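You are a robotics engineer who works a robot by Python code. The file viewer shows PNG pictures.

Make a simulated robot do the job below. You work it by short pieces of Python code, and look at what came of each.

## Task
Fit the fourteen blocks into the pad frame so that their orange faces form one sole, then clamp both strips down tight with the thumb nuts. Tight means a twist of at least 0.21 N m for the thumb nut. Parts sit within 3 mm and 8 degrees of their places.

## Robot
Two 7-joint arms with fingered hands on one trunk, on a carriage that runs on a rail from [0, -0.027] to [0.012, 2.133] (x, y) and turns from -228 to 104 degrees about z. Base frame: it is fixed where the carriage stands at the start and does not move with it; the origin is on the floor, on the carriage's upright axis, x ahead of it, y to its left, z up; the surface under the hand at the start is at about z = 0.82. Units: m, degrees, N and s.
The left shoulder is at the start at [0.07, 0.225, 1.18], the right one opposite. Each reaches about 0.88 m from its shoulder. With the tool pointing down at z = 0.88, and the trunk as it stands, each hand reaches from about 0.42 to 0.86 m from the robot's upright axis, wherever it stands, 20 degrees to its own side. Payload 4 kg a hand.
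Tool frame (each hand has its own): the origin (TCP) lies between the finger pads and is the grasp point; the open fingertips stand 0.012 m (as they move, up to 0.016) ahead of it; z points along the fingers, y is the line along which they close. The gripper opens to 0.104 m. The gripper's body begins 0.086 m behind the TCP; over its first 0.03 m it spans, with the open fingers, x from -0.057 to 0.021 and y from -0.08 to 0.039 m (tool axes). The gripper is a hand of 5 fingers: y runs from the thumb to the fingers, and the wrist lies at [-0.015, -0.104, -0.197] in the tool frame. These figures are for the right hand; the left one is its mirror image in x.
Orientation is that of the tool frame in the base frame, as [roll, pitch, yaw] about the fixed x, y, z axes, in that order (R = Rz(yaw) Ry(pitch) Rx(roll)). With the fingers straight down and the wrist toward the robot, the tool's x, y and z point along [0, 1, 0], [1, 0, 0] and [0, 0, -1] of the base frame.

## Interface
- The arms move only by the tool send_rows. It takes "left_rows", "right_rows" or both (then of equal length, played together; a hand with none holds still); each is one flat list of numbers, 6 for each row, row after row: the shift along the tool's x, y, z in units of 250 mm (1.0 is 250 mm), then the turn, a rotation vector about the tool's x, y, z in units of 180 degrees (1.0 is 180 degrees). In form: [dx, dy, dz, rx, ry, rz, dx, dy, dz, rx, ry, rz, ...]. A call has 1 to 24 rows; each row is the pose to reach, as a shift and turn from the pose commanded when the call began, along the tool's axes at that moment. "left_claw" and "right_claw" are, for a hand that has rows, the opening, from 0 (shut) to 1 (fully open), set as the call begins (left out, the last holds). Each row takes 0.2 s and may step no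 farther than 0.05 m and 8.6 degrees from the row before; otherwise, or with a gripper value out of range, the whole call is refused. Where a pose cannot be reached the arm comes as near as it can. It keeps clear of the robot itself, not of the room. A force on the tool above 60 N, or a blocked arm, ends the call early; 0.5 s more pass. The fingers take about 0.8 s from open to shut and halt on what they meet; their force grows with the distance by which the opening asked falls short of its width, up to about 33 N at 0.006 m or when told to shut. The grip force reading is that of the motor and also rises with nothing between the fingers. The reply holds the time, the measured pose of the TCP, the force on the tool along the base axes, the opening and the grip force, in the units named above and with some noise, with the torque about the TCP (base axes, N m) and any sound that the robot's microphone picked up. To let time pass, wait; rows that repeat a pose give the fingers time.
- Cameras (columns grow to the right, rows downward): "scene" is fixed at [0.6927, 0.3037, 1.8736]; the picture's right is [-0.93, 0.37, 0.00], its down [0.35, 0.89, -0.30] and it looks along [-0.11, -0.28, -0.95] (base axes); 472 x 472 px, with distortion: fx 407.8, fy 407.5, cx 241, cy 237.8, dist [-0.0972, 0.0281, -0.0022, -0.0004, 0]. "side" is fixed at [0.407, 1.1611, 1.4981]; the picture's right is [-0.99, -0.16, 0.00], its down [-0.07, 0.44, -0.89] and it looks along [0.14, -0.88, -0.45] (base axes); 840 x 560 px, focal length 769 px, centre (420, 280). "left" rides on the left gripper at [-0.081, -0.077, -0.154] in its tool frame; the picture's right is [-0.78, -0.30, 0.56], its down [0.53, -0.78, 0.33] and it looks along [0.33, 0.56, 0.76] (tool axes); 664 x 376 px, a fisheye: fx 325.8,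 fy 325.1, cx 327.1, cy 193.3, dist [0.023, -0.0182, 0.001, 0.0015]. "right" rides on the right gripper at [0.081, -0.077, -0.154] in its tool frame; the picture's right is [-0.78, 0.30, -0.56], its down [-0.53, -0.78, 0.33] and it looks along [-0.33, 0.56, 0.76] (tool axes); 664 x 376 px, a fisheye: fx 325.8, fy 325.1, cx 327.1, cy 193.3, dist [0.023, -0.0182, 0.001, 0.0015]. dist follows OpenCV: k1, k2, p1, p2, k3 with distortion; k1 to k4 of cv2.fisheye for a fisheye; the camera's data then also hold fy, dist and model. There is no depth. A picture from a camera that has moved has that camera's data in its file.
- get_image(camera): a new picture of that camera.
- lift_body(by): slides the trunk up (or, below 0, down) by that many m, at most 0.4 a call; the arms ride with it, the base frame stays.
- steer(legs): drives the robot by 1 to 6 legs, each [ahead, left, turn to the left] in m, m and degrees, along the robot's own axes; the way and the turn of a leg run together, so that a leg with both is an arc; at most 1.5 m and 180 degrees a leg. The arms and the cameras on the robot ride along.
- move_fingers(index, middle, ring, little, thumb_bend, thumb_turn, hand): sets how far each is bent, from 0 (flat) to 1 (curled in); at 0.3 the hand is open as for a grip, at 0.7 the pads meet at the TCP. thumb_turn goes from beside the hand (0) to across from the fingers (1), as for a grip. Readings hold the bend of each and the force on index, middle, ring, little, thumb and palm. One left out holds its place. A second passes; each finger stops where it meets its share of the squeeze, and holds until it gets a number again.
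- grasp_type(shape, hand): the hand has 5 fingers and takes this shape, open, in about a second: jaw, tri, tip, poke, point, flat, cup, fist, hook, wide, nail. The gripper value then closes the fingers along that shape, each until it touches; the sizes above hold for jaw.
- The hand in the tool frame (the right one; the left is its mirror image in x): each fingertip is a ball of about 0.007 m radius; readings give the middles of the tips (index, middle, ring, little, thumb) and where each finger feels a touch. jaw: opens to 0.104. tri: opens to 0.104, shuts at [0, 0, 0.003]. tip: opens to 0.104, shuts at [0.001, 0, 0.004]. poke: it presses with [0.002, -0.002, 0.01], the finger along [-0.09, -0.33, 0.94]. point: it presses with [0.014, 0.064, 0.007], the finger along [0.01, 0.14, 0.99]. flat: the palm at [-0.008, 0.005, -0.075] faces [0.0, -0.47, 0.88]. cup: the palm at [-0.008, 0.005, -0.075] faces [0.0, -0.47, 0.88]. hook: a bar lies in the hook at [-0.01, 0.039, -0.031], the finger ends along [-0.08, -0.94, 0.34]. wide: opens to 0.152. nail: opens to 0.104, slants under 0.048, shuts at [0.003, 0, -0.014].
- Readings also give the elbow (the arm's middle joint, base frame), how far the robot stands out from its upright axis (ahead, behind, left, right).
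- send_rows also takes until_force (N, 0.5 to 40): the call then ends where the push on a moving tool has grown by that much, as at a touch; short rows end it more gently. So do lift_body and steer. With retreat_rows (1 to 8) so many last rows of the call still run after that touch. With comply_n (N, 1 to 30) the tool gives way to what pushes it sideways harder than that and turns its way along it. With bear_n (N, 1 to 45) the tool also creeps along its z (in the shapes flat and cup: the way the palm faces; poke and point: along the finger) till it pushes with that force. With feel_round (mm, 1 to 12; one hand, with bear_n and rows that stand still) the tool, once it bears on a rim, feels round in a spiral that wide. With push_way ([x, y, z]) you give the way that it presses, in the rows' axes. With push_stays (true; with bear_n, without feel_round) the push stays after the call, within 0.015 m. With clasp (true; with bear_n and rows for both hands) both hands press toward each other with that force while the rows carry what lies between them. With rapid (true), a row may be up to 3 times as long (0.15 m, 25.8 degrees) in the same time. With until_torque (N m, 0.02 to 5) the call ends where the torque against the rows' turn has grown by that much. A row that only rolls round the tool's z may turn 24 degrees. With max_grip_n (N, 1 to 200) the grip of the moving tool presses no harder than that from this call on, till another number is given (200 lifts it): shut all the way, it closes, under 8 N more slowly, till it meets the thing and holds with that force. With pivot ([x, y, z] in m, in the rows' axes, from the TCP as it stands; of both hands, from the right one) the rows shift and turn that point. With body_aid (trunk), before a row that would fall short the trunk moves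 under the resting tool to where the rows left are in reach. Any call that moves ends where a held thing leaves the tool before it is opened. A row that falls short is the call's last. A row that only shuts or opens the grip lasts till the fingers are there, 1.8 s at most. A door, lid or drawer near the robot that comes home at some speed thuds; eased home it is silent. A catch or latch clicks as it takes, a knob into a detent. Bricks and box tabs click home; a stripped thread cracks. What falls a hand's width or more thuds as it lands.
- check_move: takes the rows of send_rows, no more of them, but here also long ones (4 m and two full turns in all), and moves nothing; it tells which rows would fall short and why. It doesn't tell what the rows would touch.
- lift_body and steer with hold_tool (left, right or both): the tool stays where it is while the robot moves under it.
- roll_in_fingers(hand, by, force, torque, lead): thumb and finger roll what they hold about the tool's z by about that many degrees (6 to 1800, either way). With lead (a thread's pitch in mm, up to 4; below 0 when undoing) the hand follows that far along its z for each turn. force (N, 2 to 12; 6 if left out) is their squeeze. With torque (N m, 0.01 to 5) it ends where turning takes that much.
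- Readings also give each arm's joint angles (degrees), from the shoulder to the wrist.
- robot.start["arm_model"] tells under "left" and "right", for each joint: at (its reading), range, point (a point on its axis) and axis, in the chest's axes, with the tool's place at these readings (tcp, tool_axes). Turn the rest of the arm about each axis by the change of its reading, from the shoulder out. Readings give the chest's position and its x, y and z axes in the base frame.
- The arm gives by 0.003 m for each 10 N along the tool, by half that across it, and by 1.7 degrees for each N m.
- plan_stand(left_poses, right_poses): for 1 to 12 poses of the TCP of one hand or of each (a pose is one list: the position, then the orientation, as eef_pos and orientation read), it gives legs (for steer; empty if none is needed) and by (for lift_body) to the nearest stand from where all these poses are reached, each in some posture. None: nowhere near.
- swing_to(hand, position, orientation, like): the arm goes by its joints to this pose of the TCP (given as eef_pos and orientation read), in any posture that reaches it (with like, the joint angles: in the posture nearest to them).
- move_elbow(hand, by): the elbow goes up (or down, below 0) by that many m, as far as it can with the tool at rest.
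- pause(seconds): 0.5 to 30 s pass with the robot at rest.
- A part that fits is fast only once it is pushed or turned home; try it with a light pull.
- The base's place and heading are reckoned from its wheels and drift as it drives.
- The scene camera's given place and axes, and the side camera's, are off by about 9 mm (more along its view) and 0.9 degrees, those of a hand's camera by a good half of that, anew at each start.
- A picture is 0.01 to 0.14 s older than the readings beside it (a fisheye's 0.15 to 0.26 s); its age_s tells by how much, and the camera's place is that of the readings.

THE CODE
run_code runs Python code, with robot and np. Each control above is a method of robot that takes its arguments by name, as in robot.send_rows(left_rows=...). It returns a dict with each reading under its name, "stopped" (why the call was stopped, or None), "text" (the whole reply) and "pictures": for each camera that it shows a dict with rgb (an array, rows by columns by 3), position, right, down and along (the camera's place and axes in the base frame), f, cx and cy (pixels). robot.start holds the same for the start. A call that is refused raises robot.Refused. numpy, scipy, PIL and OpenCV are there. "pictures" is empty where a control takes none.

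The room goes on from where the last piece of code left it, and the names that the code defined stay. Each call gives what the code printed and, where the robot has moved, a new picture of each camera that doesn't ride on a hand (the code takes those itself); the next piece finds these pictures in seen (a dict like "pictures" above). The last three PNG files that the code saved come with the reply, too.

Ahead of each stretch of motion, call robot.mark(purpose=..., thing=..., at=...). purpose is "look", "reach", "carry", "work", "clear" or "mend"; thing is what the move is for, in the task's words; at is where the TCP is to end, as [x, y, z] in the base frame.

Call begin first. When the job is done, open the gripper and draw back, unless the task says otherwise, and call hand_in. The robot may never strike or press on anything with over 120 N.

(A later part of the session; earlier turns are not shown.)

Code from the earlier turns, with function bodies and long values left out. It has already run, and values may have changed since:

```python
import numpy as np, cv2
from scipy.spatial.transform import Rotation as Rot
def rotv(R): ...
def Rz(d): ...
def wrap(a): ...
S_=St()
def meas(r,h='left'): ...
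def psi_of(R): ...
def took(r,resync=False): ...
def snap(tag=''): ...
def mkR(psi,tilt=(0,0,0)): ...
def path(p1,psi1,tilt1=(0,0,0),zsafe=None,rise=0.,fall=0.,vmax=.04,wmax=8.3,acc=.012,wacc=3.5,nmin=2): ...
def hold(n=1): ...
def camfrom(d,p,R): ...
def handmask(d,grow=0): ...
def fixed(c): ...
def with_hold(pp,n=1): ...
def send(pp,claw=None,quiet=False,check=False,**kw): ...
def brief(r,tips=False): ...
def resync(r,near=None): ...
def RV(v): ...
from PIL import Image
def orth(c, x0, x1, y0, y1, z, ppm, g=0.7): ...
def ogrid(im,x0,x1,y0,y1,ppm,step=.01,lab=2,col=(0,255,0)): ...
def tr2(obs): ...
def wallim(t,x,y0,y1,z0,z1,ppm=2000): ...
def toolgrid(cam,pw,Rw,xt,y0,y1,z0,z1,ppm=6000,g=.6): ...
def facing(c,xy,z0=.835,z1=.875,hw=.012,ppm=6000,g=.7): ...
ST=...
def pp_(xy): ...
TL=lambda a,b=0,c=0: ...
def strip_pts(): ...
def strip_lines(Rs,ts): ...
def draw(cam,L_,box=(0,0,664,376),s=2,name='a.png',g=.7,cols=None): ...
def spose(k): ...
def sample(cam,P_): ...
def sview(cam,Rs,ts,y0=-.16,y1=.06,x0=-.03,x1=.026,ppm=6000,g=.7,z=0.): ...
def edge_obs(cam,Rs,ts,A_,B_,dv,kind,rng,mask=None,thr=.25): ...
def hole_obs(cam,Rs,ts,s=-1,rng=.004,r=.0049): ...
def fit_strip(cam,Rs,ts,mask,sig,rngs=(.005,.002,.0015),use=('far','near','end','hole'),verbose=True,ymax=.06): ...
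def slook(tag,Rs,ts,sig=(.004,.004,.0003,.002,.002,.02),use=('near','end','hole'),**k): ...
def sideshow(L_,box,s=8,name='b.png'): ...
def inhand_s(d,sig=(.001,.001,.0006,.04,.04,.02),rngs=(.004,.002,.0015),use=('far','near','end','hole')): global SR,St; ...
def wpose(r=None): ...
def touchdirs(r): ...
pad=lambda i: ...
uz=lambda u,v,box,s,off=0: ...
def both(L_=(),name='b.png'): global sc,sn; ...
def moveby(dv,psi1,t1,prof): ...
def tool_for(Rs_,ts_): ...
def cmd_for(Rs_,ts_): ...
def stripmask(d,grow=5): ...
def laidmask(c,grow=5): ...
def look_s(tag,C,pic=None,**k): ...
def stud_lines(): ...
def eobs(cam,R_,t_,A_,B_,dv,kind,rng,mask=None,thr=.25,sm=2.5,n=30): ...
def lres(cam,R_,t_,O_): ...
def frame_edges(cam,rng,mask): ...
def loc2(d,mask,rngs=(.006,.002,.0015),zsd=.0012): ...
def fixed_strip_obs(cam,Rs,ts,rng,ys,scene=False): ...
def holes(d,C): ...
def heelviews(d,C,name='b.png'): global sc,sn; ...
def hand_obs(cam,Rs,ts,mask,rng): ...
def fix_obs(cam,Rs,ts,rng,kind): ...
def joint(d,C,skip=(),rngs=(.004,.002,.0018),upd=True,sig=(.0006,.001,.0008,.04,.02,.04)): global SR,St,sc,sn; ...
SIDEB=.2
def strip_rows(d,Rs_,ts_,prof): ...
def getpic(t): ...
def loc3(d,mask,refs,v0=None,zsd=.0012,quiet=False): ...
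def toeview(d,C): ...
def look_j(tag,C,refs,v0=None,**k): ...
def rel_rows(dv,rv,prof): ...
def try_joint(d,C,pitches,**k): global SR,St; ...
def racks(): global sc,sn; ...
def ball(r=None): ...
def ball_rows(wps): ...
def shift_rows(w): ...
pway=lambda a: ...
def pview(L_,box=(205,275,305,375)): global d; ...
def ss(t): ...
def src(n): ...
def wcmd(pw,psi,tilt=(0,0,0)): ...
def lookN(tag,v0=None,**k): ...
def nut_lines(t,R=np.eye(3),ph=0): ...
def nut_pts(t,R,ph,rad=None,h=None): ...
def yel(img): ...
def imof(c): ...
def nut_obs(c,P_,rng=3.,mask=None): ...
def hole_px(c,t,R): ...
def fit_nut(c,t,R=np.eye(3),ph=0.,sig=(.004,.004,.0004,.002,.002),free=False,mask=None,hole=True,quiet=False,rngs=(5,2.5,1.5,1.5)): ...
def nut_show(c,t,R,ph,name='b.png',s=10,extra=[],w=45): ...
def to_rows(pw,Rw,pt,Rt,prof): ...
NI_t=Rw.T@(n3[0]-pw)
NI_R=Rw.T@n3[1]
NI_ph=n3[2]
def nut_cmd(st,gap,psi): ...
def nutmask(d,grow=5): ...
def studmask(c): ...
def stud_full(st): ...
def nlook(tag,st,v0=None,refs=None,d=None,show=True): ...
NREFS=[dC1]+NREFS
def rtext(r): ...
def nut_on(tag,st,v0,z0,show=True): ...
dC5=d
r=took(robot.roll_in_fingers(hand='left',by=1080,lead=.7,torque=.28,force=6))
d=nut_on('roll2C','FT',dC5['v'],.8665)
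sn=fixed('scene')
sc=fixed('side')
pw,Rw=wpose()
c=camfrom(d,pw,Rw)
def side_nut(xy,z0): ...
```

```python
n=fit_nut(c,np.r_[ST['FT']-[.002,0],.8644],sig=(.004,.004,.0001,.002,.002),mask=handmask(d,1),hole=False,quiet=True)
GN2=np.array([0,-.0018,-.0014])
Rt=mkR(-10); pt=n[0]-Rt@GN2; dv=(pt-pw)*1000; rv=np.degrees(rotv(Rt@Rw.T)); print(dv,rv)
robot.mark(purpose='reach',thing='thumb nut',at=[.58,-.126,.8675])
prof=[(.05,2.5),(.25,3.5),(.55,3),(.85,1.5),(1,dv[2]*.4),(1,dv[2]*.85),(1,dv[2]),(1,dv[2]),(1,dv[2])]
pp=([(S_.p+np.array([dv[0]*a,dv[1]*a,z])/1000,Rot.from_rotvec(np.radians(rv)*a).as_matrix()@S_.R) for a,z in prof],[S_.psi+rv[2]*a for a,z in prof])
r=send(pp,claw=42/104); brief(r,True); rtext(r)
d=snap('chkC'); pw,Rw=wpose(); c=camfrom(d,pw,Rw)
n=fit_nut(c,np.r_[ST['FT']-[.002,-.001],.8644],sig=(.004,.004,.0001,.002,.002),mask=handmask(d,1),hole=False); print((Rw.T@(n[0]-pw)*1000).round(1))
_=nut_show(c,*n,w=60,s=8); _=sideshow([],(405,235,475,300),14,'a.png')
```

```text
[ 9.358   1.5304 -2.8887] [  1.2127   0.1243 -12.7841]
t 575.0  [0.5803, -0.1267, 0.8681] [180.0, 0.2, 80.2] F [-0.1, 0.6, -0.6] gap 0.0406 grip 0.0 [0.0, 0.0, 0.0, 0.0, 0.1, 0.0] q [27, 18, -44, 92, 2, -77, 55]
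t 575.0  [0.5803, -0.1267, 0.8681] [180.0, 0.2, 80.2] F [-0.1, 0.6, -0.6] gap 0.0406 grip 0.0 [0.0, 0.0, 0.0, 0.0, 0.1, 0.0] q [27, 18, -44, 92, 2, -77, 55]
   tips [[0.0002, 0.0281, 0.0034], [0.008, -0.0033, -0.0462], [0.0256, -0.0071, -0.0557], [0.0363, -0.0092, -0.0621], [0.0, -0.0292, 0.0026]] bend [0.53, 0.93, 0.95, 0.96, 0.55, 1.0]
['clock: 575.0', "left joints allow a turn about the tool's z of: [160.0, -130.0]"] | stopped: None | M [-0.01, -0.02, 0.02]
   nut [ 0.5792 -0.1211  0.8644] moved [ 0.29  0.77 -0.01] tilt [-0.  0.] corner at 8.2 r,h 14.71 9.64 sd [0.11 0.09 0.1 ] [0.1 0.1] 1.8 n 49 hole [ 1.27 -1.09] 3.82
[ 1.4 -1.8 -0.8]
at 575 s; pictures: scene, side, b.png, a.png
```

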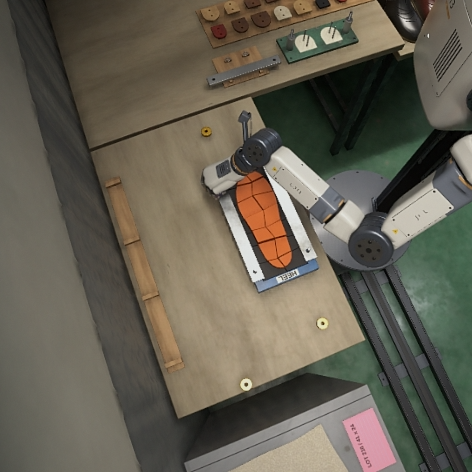

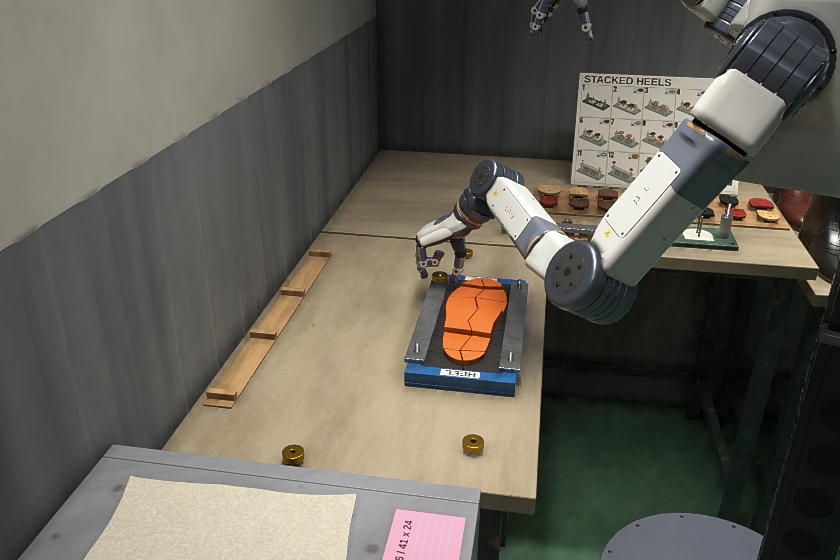

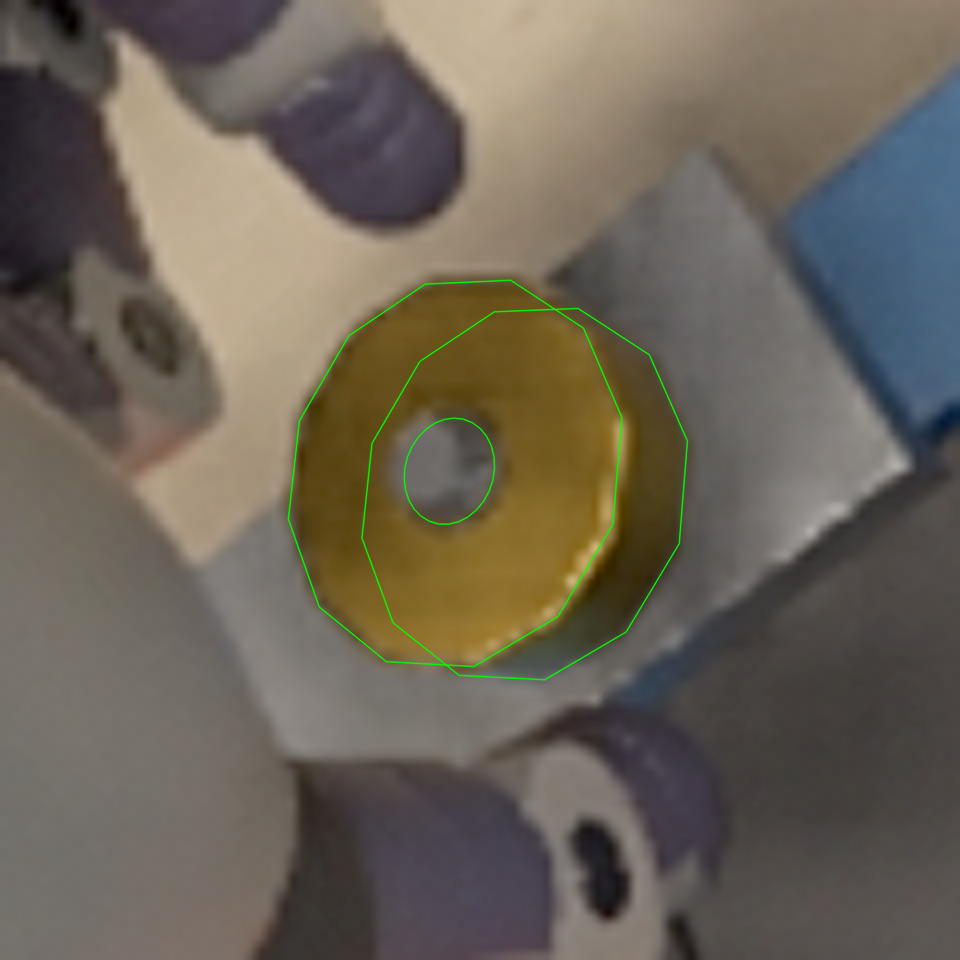

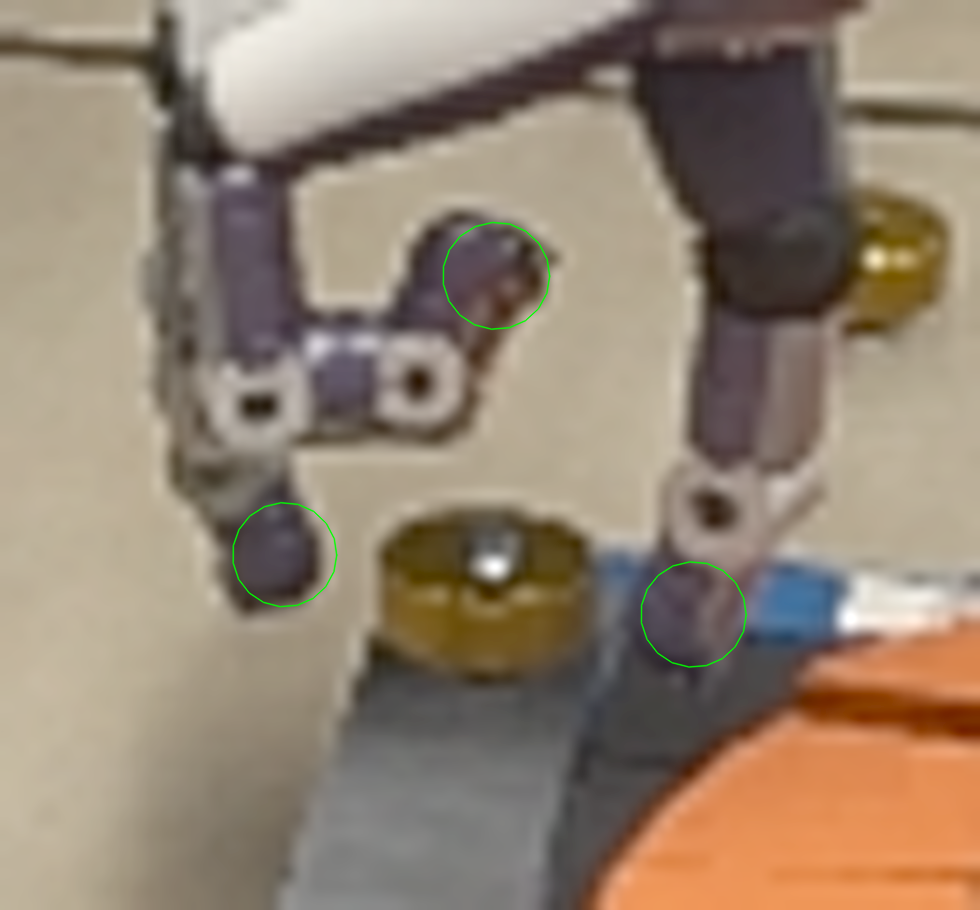

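```python
dv=Rw@np.array([1.2,0,.8])
robot.mark(purpose='work',thing='thumb nut',at=[.58,-.1255,.8673])
r=send(shift_rows([dv*.7,dv,dv,dv]),claw=0,max_grip_n=20); brief(r,True); touchdirs(r); print('M',r['left_moment'])
def turn_rows(angles,piv=np.array([0,-.0018,0])):
    c0=S_.p+S_.R@piv; ps=[]
    for a in angles:
        R_=Rz(-a)@S_.R; ps.append((c0-R_@piv,R_))
    return ps,[S_.psi-a for a in angles]
psi0=S_.psi
r=send(turn_rows(np.arange(1,19)*2.5),until_torque=.27); brief(r,True); rtext(r); print('turned',psi0-S_.psi); touchdirs(r)
d=snap('twC'); pw,Rw=wpose(); c=camfrom(d,pw,Rw)
n=fit_nut(c,np.r_[ST['FT']-[.002,-.001],.8644],sig=(.004,.004,.0001,.002,.002),mask=handmask(d,1),hole=False); print((Rw.T@(n[0]-pw)*1000).round(1))
_=nut_show(c,*n,w=60,s=8); _=sideshow([],(405,235,475,300),14,'a.png')
```

```text
t 576.8  [0.5804, -0.1226, 0.8661] [180.0, 0.2, 80.2] F [-0.3, 0.7, 0.7] gap 0.0238 grip 8.5 [9.0, 0.0, 0.1, 0.0, 8.9, 0.0] q [27, 18, -44, 92, 2, -77, 55]
t 576.8  [0.5804, -0.1226, 0.8661] [180.0, 0.2, 80.2] F [-0.3, 0.7, 0.7] gap 0.0238 grip 8.5 [9.0, 0.0, 0.1, 0.0, 8.9, 0.0] q [27, 18, -44, 92, 2, -77, 55]
   tips [[0.0001, 0.0181, 0.0047], [0.0082, -0.004, -0.0549], [0.0255, -0.0065, -0.063], [0.0357, -0.0071, -0.0684], [-0.0002, -0.0227, 0.0035]] bend [0.61, 0.99, 1.0, 1.0, 0.6, 1.0]
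   finger 0 touch from ball centre (world mm) [-5.6 -0.8  0.9] elev 9.0
   finger 4 touch from ball centre (world mm) [ 5.6 -2.9  0.3] elev 3.0
M [-0.02, 0.01, 0.03]
t 581.1 STOP stopped in row 14 (left hand): the torque grew by the amount asked; th [0.5804, -0.1257, 0.8675] [179.9, -0.2, 49.4] F [-0.6, 0.6, -0.5] gap 0.0224 grip 20.1 [19.5, 0.1, 0.0, 0.2, 19.9, 0.0] q [31, 28, -48, 92, 25, -60, 27]
t 581.1 STOP stopped in row 14 (left hand): the torque grew by the amount asked; th [0.5804, -0.1257, 0.8675] [179.9, -0.2, 49.4] F [-0.6, 0.6, -0.5] gap 0.0224 grip 20.1 [19.5, 0.1, 0.0, 0.2, 19.9, 0.0] q [31, 28, -48, 92, 25, -60, 27]
   tips [[-0.0041, 0.016, 0.0042], [0.008, -0.0035, -0.0585], [0.0251, -0.0042, -0.0656], [0.0371, -0.0055, -0.0708], [-0.0047, -0.0201, 0.0033]] bend [0.63, 1.0, 1.0, 1.0, 0.61, 0.99]
['clock: 581.1', "left joints allow a turn about the tool's z of: [130.0, -160.0]", 'stopped in row 14 (left hand): the torque grew by the amount asked; the commanded pose is now the measured one'] | stopped: stopped in row 14 (left hand): the torque grew by the amount asked; the commanded pose is now the measured one | M [0.02, -0.01, 0.26]
turned 30.620478658777614
   finger 0 touch from ball centre (world mm) [-2.2  2.2  1.1] elev 19.0
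   finger 4 touch from ball centre (world mm) [ 4.1 -3.4 -0.1] elev -1.0
   nut [ 0.5793 -0.1205  0.8644] moved [ 0.41  1.39 -0.  ] tilt [0. 0.] corner at 3.3 r,h 14.82 9.7 sd [0.16 0.24 0.1 ] [0.1 0.1] 3.2 n 22 hole [-0.53 -1.58] 3.58
[ 0.  -2.  -1.4]
at 581 s; pictures: scene, side, b.png, a.png
```

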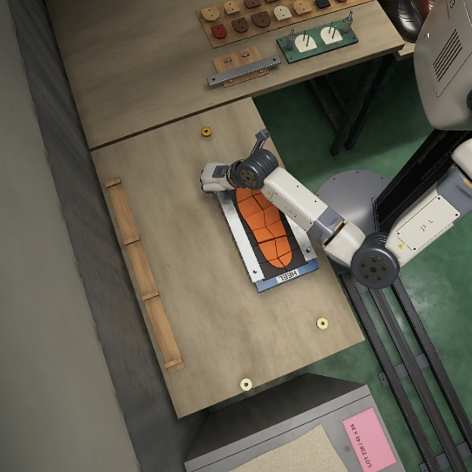

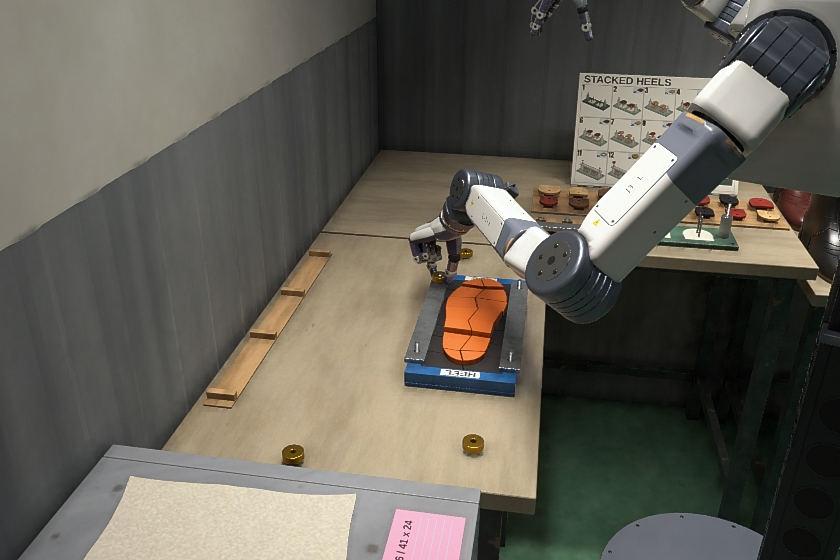

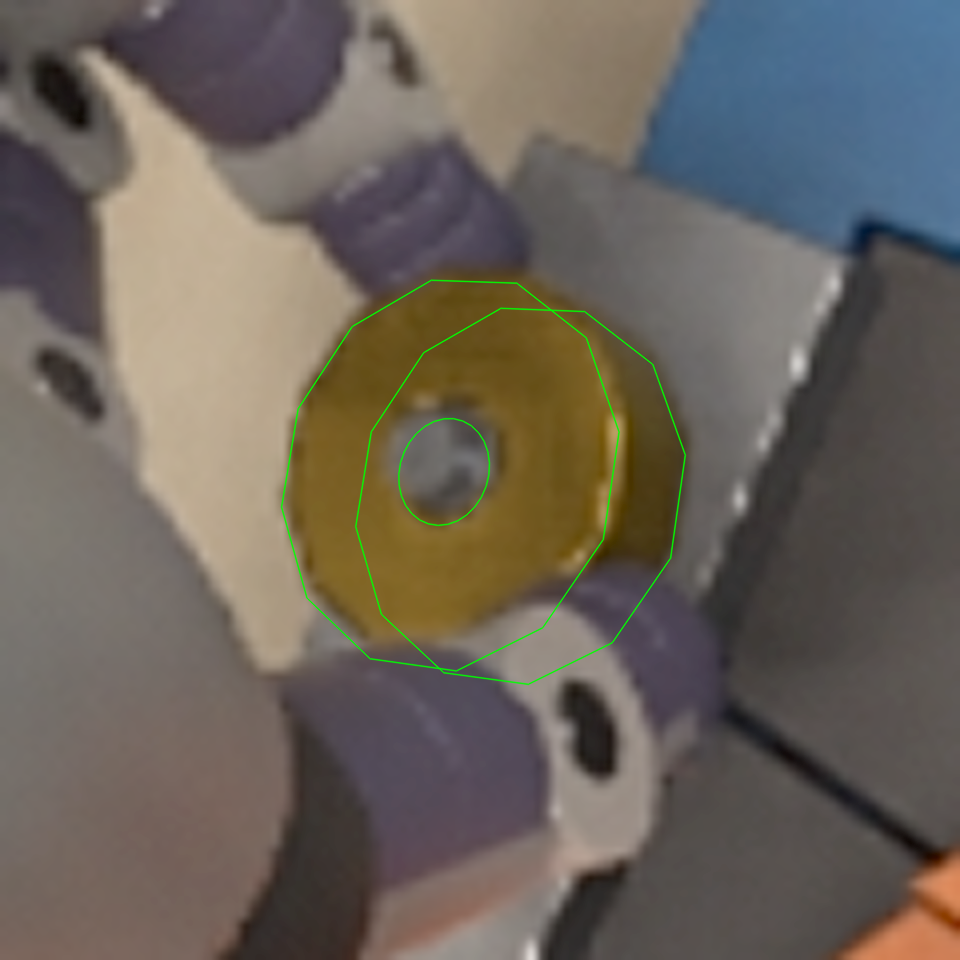

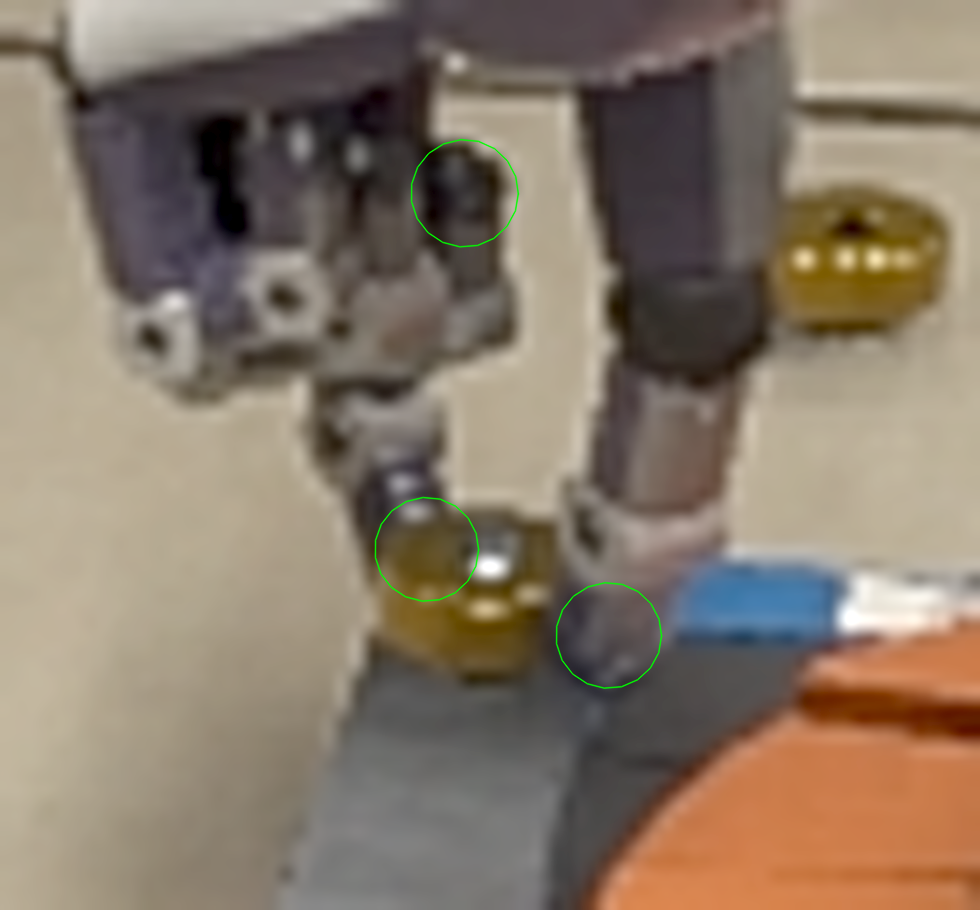

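```python
psi0=S_.psi
r=send(turn_rows([2,4,6,7,7,7]),until_torque=.06); brief(r,True); rtext(r); print('turned',psi0-S_.psi); touchdirs(r)
g=robot.get_image(camera='left'); print([k for k in g.keys()][:40]); print(g.get('left_moment'))
d=snap('tw2C'); pw,Rw=wpose(); c=camfrom(d,pw,Rw)
def nut_top(c,t,ppm=12000):
    a=(np.arange(480)-239.5)/ppm; Y,X_=np.meshgrid(-a,-a); im,_=sample(c,np.stack([X_,Y,0*X_],-1)+t); return (255*(np.clip(im,0,255)/255)**.7).astype(np.uint8)
ims=[]
for tg in ('chkC','twC','tw2C'):
    q=getpic(tg); cq=camfrom(q,*wpose(q['r'])); nq=fit_nut(cq,np.r_[ST['FT']-[.002,-.001],.8644],sig=(.004,.004,.0001,.002,.002),mask=handmask(q,1),hole=False); ims.append(nut_top(cq,nq[0]))
Image.fromarray(np.hstack(ims)).save('a.png')
```

```text
t 582.4 STOP stopped in row 4 (left hand): the torque grew by the amount asked; the [0.5806, -0.1258, 0.8675] [179.8, -0.3, 44.2] F [0.2, 0.0, 0.6] gap 0.0224 grip 19.7 [20.4, 0.1, 0.1, 0.1, 20.4, 0.0] q [32, 29, -49, 91, 30, -58, 21]
t 582.4 STOP stopped in row 4 (left hand): the torque grew by the amount asked; the [0.5806, -0.1258, 0.8675] [179.8, -0.3, 44.2] F [0.2, 0.0, 0.6] gap 0.0224 grip 19.7 [20.4, 0.1, 0.1, 0.1, 20.4, 0.0] q [32, 29, -49, 91, 30, -58, 21]
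   tips [[-0.0041, 0.016, 0.0042], [0.008, -0.0035, -0.0585], [0.0251, -0.0042, -0.0656], [0.0371, -0.0055, -0.0708], [-0.0047, -0.0201, 0.0033]] bend [0.63, 1.0, 1.0, 1.0, 0.61, 0.99]
['clock: 582.4', "left joints allow a turn about the tool's z of: [120.0, -170.0]", 'stopped in row 4 (left hand): the torque grew by the amount asked; the commanded pose is now the measured one'] | stopped: stopped in row 4 (left hand): the torque grew by the amount asked; the commanded pose is now the measured one | M [-0.03, -0.01, 0.3]
turned 5.200698131523495
   finger 0 touch from ball centre (world mm) [-1.   2.4  0.1] elev 2.0
   finger 4 touch from ball centre (world mm) [ 2.8 -3.5  0.4] elev 5.0
['stopped', 'text', 'taken', 'pictures']
None
   nut [ 0.5792 -0.1211  0.8644] moved [ 0.29  0.77 -0.01] tilt [-0.  0.] corner at 8.2 r,h 14.71 9.64 sd [0.11 0.09 0.1 ] [0.1 0.1] 1.8 n 49 hole [ 1.27 -1.09] 3.82
   nut [ 0.5793 -0.1205  0.8644] moved [ 0.41  1.39 -0.  ] tilt [0. 0.] corner at 3.3 r,h 14.82 9.7 sd [0.16 0.24 0.1 ] [0.1 0.1] 3.2 n 22 hole [-0.53 -1.58] 3.58
   nut [ 0.5794 -0.1211  0.8644] moved [ 0.49  0.76 -0.  ] tilt [0. 0.] corner at 0.4 r,h 14.79 9.68 sd [0.16 0.25 0.1 ] [0.1 0.1] 3.0 n 21 hole [-0.74 -1.8 ] 3.82
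at 582 s; pictures: scene, side, a.png
```

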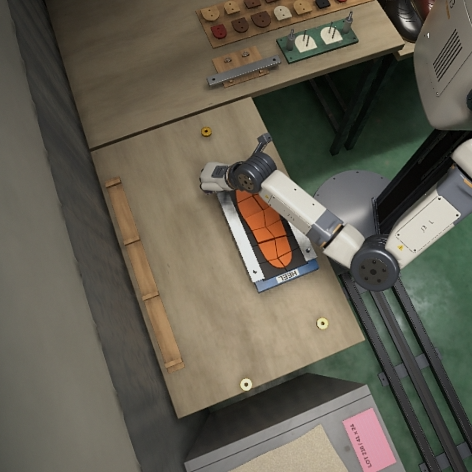

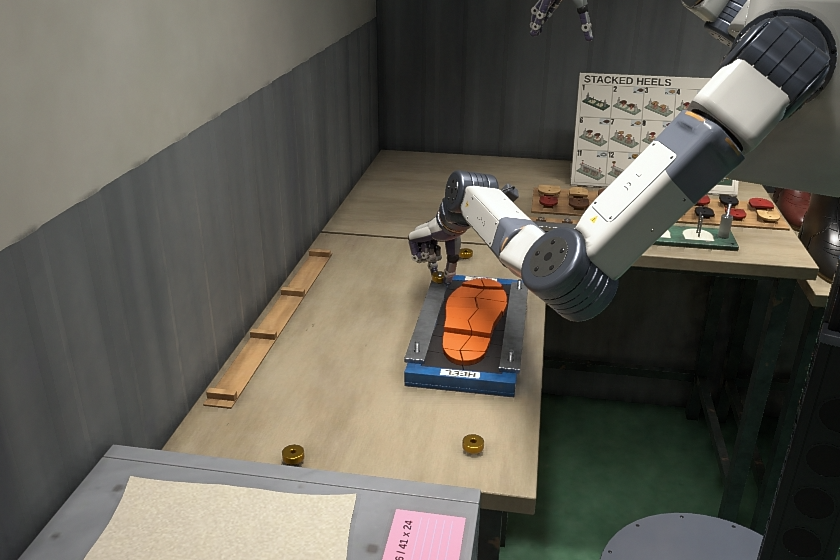

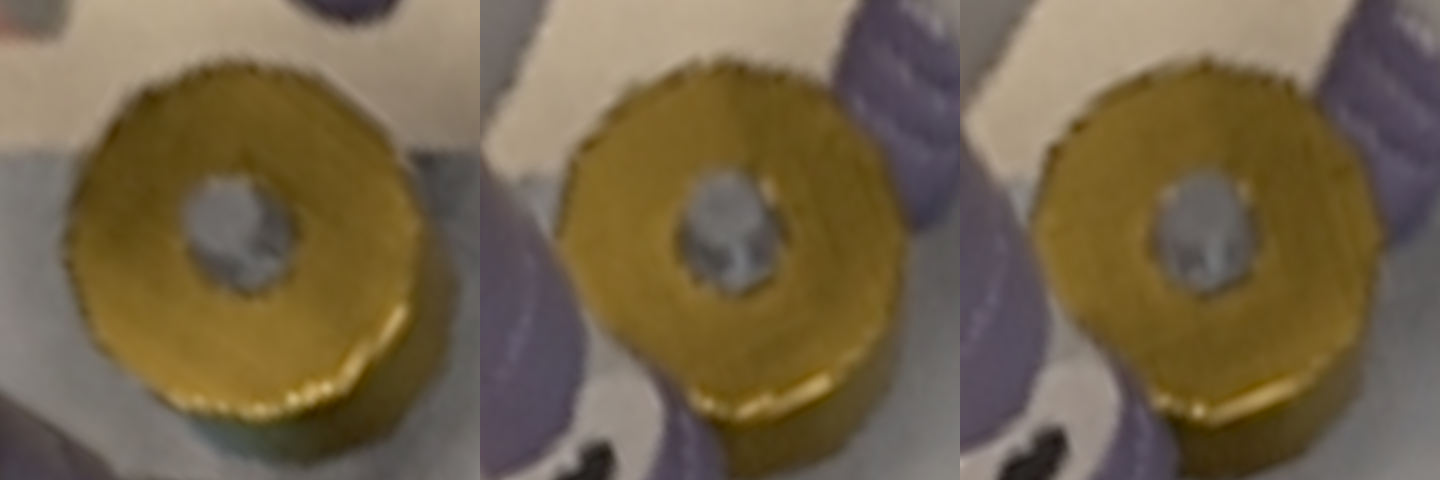

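```python
NUTON=['FT']; NTOT=.0152
robot.mark(purpose='clear',thing='thumb nut',at=[.58,-.126,.89])
r=send(shift_rows([(0,0,0),(0,0,0),(0,0,1.5),(0,0,7)]),claw=44/104,max_grip_n=7); brief(r,True)
robot.mark(purpose='reach',thing='thumb nut',at=[.551,-.318,.858])
p,ps,t=wcmd([.5515,-.3140,.855],-34.4)
pp=with_hold(path(p,ps,t,zsafe=.897),2)
r=send(pp,check=True); brief(r,True)
d=snap('preD'); pw,Rw=wpose(); c=d['c0']=camfrom(d,pw,Rw)
nD=fit_nut(c,np.array([.5507,-.3133,.8308]),ph=10.6,mask=handmask(d,1)); print(pw,(Rw.T@(nD[0]-pw)*1000).round(1))
_=nut_show(c,*nD,w=60,s=8)
```

```text
t 584.2  [0.5814, -0.1249, 0.8751] [179.8, -0.2, 43.7] F [-0.5, 0.0, 0.6] gap 0.0447 grip 0.0 [0.1, 0.1, 0.0, 0.0, 0.0, 0.1] q [33, 30, -49, 92, 30, -58, 20]
t 584.2  [0.5814, -0.1249, 0.8751] [179.8, -0.2, 43.7] F [-0.5, 0.0, 0.6] gap 0.0447 grip 0.0 [0.1, 0.1, 0.0, 0.0, 0.0, 0.1] q [33, 30, -49, 92, 30, -58, 20]
   tips [[0.0001, 0.0289, 0.0039], [0.0082, -0.0039, -0.0483], [0.0245, -0.0068, -0.0551], [0.0362, -0.0072, -0.0615], [-0.0018, -0.0302, 0.0031]] bend [0.53, 0.93, 0.95, 0.96, 0.53, 1.0]
t 586.6  [0.5489, -0.3168, 0.8543] [179.9, 0.0, 55.1] F [0.4, -0.2, -0.3] gap 0.0446 grip 0.0 [0.1, 0.0, 0.1, 0.0, 0.0, 0.0] q [42, -1, -59, 63, 10, -60, 43]
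t 586.6  [0.5489, -0.3168, 0.8543] [179.9, 0.0, 55.1] F [0.4, -0.2, -0.3] gap 0.0446 grip 0.0 [0.1, 0.0, 0.1, 0.0, 0.0, 0.0] q [42, -1, -59, 63, 10, -60, 43]
   tips [[0.0001, 0.0289, 0.0039], [0.0082, -0.0039, -0.0483], [0.0245, -0.0068, -0.0551], [0.0362, -0.0094, -0.0622], [-0.0018, -0.0302, 0.0031]] bend [0.53, 0.93, 0.95, 0.96, 0.53, 1.0]
   nut [ 0.5486 -0.3115  0.8307] moved [-2.12  1.81 -0.11] tilt [ 0. -0.] corner at 12.4 r,h 14.66 9.62 sd [0.26 0.11 0.39] [0.1 0.1] 2.1 n 42 hole [-0.31 -0.22] 4.35
[ 0.5492 -0.3129  0.8498] [ 0.8 -1.4 19.1]
at 587 s; pictures: scene, side, b.png
```

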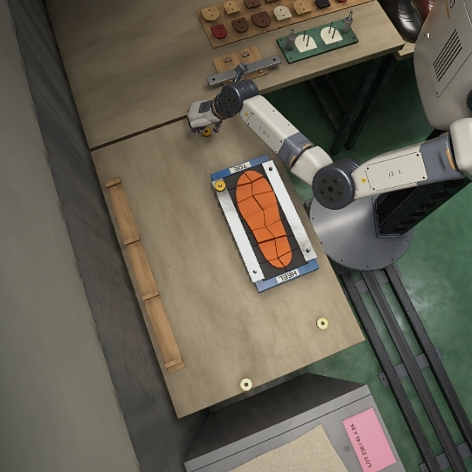

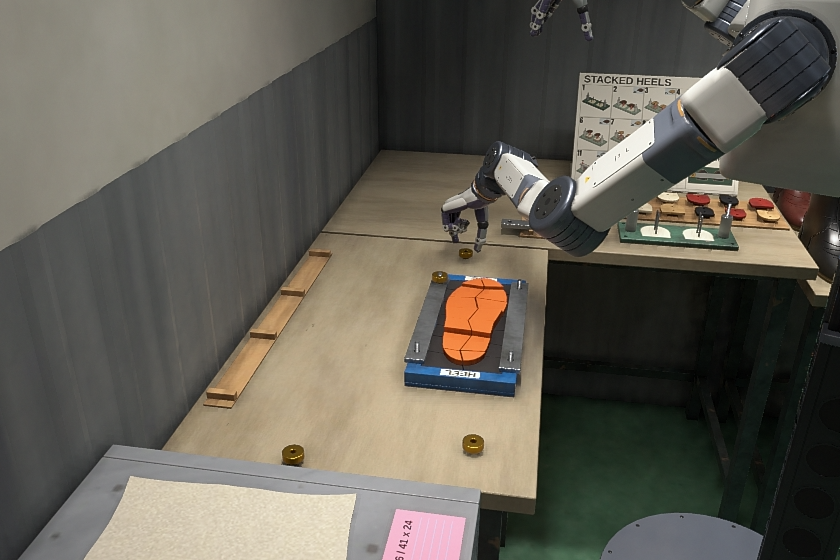

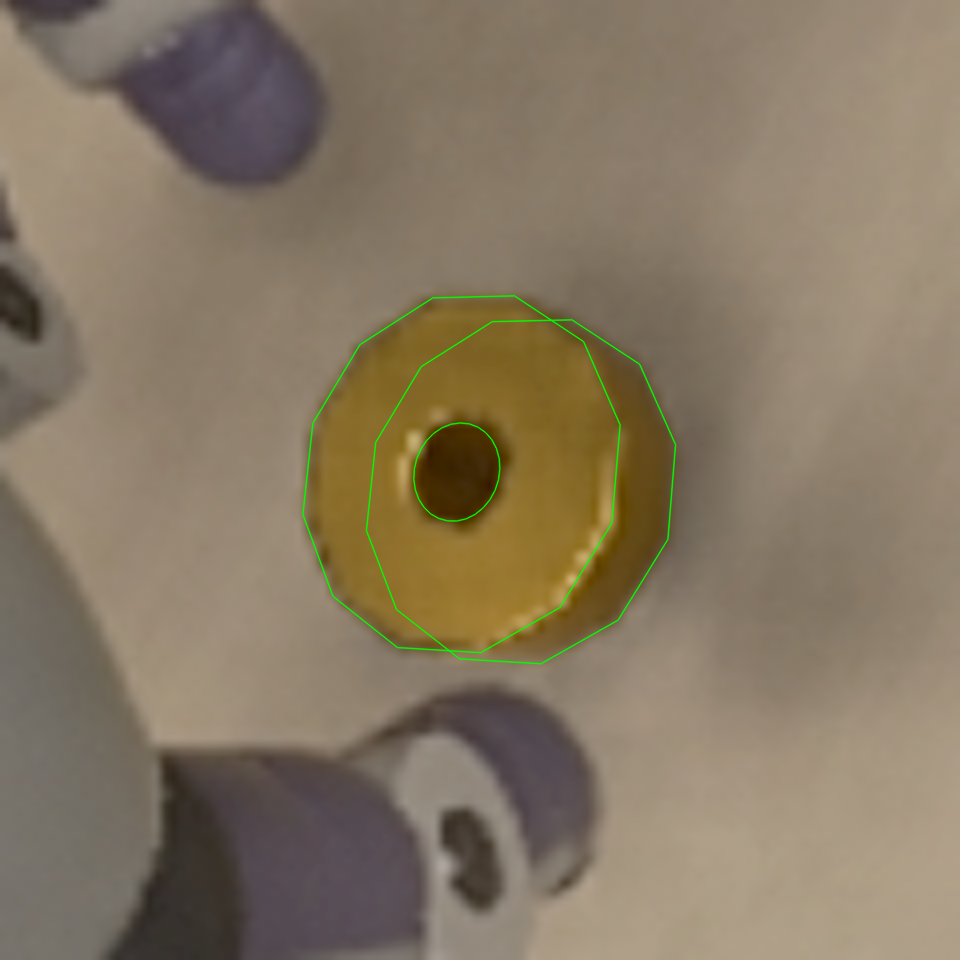

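```python
def rebase():
    pm,Rm=meas(S_.r); print('rebase',((pm-S_.p)*1000).round(1),np.degrees(rotv(Rm@S_.R.T)).round(2)); S_.p=pm.copy(); S_.off=np.zeros(3); dps=wrap(psi_of(Rm)-psi_of(S_.R)); S_.R=Rm.copy(); S_.psi+=dps
rebase()
GN=np.array([0,-.0012,-.0014])
def pick_nut(n,psi,tag):
    global d,NI_t,NI_R,NI_ph
    pw,Rw=wpose(); Rt=mkR(psi); pt=n[0]-Rt@GN
    r=send(to_rows(pw,Rw,pt,Rt,[(.3,.1),(.7,.35),(1,.66),(1,.9),(1,1),(1,1)]),quiet=True)
    r=send(hold(2),claw=0,max_grip_n=7,quiet=True); brief(r,True); touchdirs(r)
    d=snap(tag); pw,Rw=wpose(); c=d['c0']=camfrom(d,pw,Rw)
    n3=fit_nut(c,*n,mask=handmask(d,1)); NI_t=Rw.T@(n3[0]-pw); NI_R=Rw.T@n3[1]; NI_ph=n3[2]; print(pw,(NI_t*1000).round(1))
    nut_show(c,*n3,w=60,s=8); return n3
robot.mark(purpose='reach',thing='thumb nut',at=[.549,-.316,.834])
n3=pick_nut(nD,-33.5,'gripD')
```

```text
rebase [-2.3  1.1 -4.6] [-0.06 -0.08 -0.52]
   move [  0.3   0.7 -20.5] [0.06 0.08 1.42]
t 589.7  [0.5506, -0.3169, 0.8334] [-179.6, 0.1, 56.8] F [0.3, 0.5, 0.5] gap 0.0241 grip 7.4 [6.4, 0.0, 0.0, 0.0, 6.4, 0.1] q [42, -2, -60, 59, 10, -58, 46]
   tips [[0.0003, 0.0188, 0.0037], [0.0076, -0.0033, -0.0538], [0.0243, -0.0073, -0.0613], [0.0363, -0.0083, -0.0676], [-0.0003, -0.021, 0.003]] bend [0.62, 0.97, 0.99, 1.0, 0.6, 1.0]
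   finger 0 touch from ball centre (world mm) [-5.2  3.  -0.4] elev -3.0
   finger 4 touch from ball centre (world mm) [ 4.7 -4.3  0.1] elev 1.0
   nut [ 0.5501 -0.3119  0.8306] moved [ 1.52 -0.45 -0.09] tilt [0. 0.] corner at 15.7 r,h 14.63 9.69 sd [0.29 0.15 0.39] [0.1 0.1] 2.6 n 27 hole [ 0.09 -0.46] 4.37
[ 0.5509 -0.313   0.8289] [ 0.4 -1.3 -1.7]
at 590 s; pictures: scene, side, b.png
```

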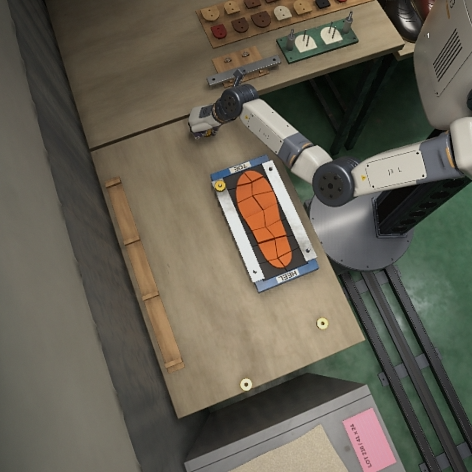

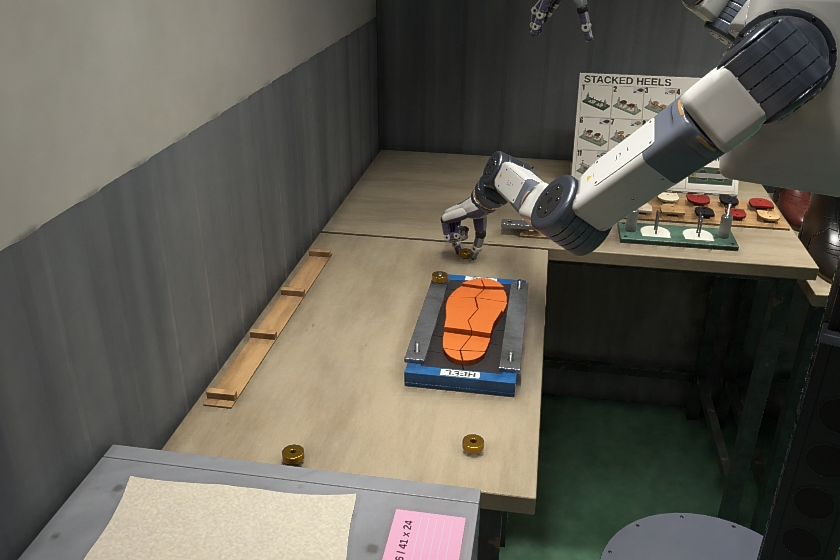

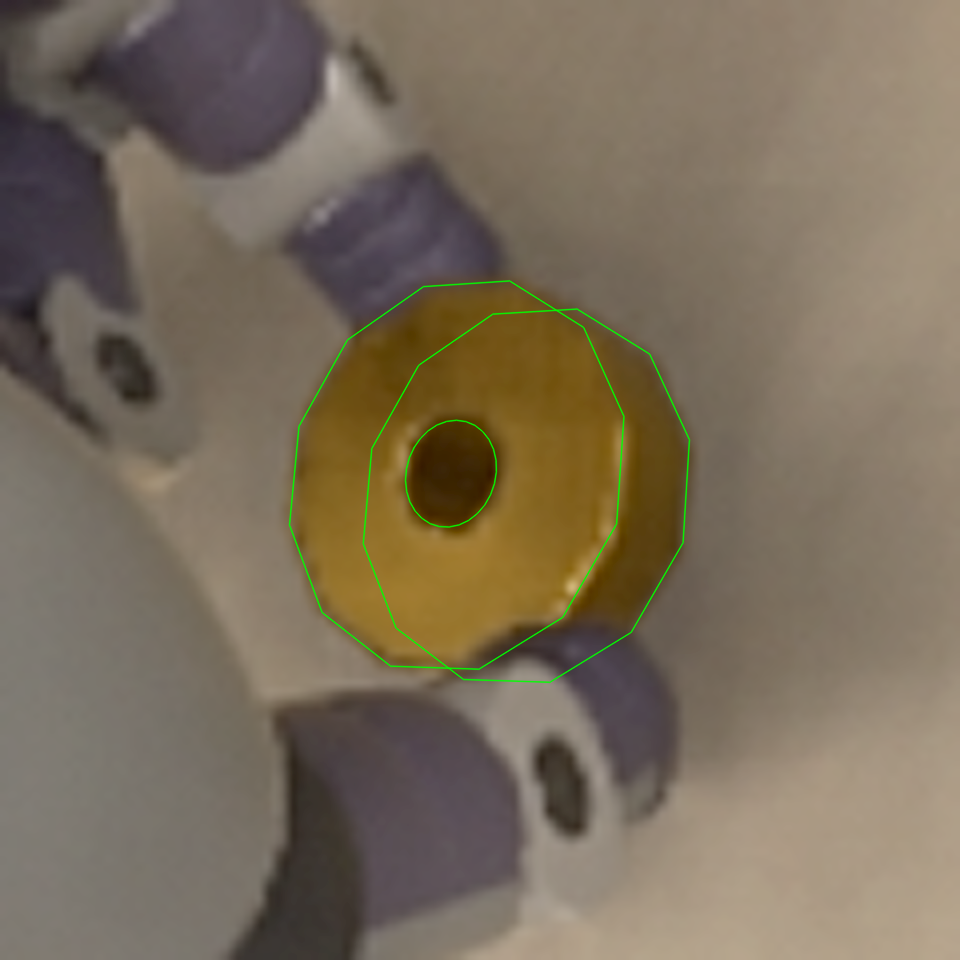

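```python
def carry_nut(st,psi,corr=(-.002,.002),gap=.006,zsafe=.899):
    Rt=mkR(psi); pt=np.r_[ST[st]+corr,.8672+gap+NTOT]-Rt@NI_t; p,ps,t=wcmd(pt,psi); p=p-S_.off*[0,0,1]
    robot.mark(purpose='carry',thing='thumb nut',at=[round(float(x),4) for x in p])
    r=send(with_hold(path(p,ps,t,zsafe=zsafe,vmax=.035,acc=.01),2),check=True,quiet=True); brief(r,True); return r
r=carry_nut('NT',-33.5)
d=nlook('hovD','NT',v0=[.002,-.002,0,0,0,0])
_=draw(d['loc'],stud_full('NT')+stud_full('FT'),(0,0,664,376),2,'c.png')
```

```text
t 592.7  [0.4315, -0.1267, 0.893] [-179.6, 0.1, 56.8] F [-0.6, -0.8, -0.8] gap 0.0234 grip 6.9 [6.2, 0.1, 0.1, 0.0, 6.3, 0.0] q [24, 30, -60, 118, 7, -79, 54]
   tips [[-0.0004, 0.0173, 0.0042], [0.0078, -0.0018, -0.0578], [0.0252, -0.0054, -0.065], [0.0378, -0.005, -0.0706], [-0.0003, -0.021, 0.003]] bend [0.62, 1.0, 1.0, 1.0, 0.61, 1.0]
hovD seen-meas [ 2.14 -2.23  0.18] [ 0.   -0.   -0.02] sd [0.81 0.37 1.07] n 14 med 0.07
   nut bottom - stud top (mm) [ 0.9  -0.92  7.48] tilt [ 0. -0.]
at 593 s; pictures: scene, side, b.png, a.png, c.png
```

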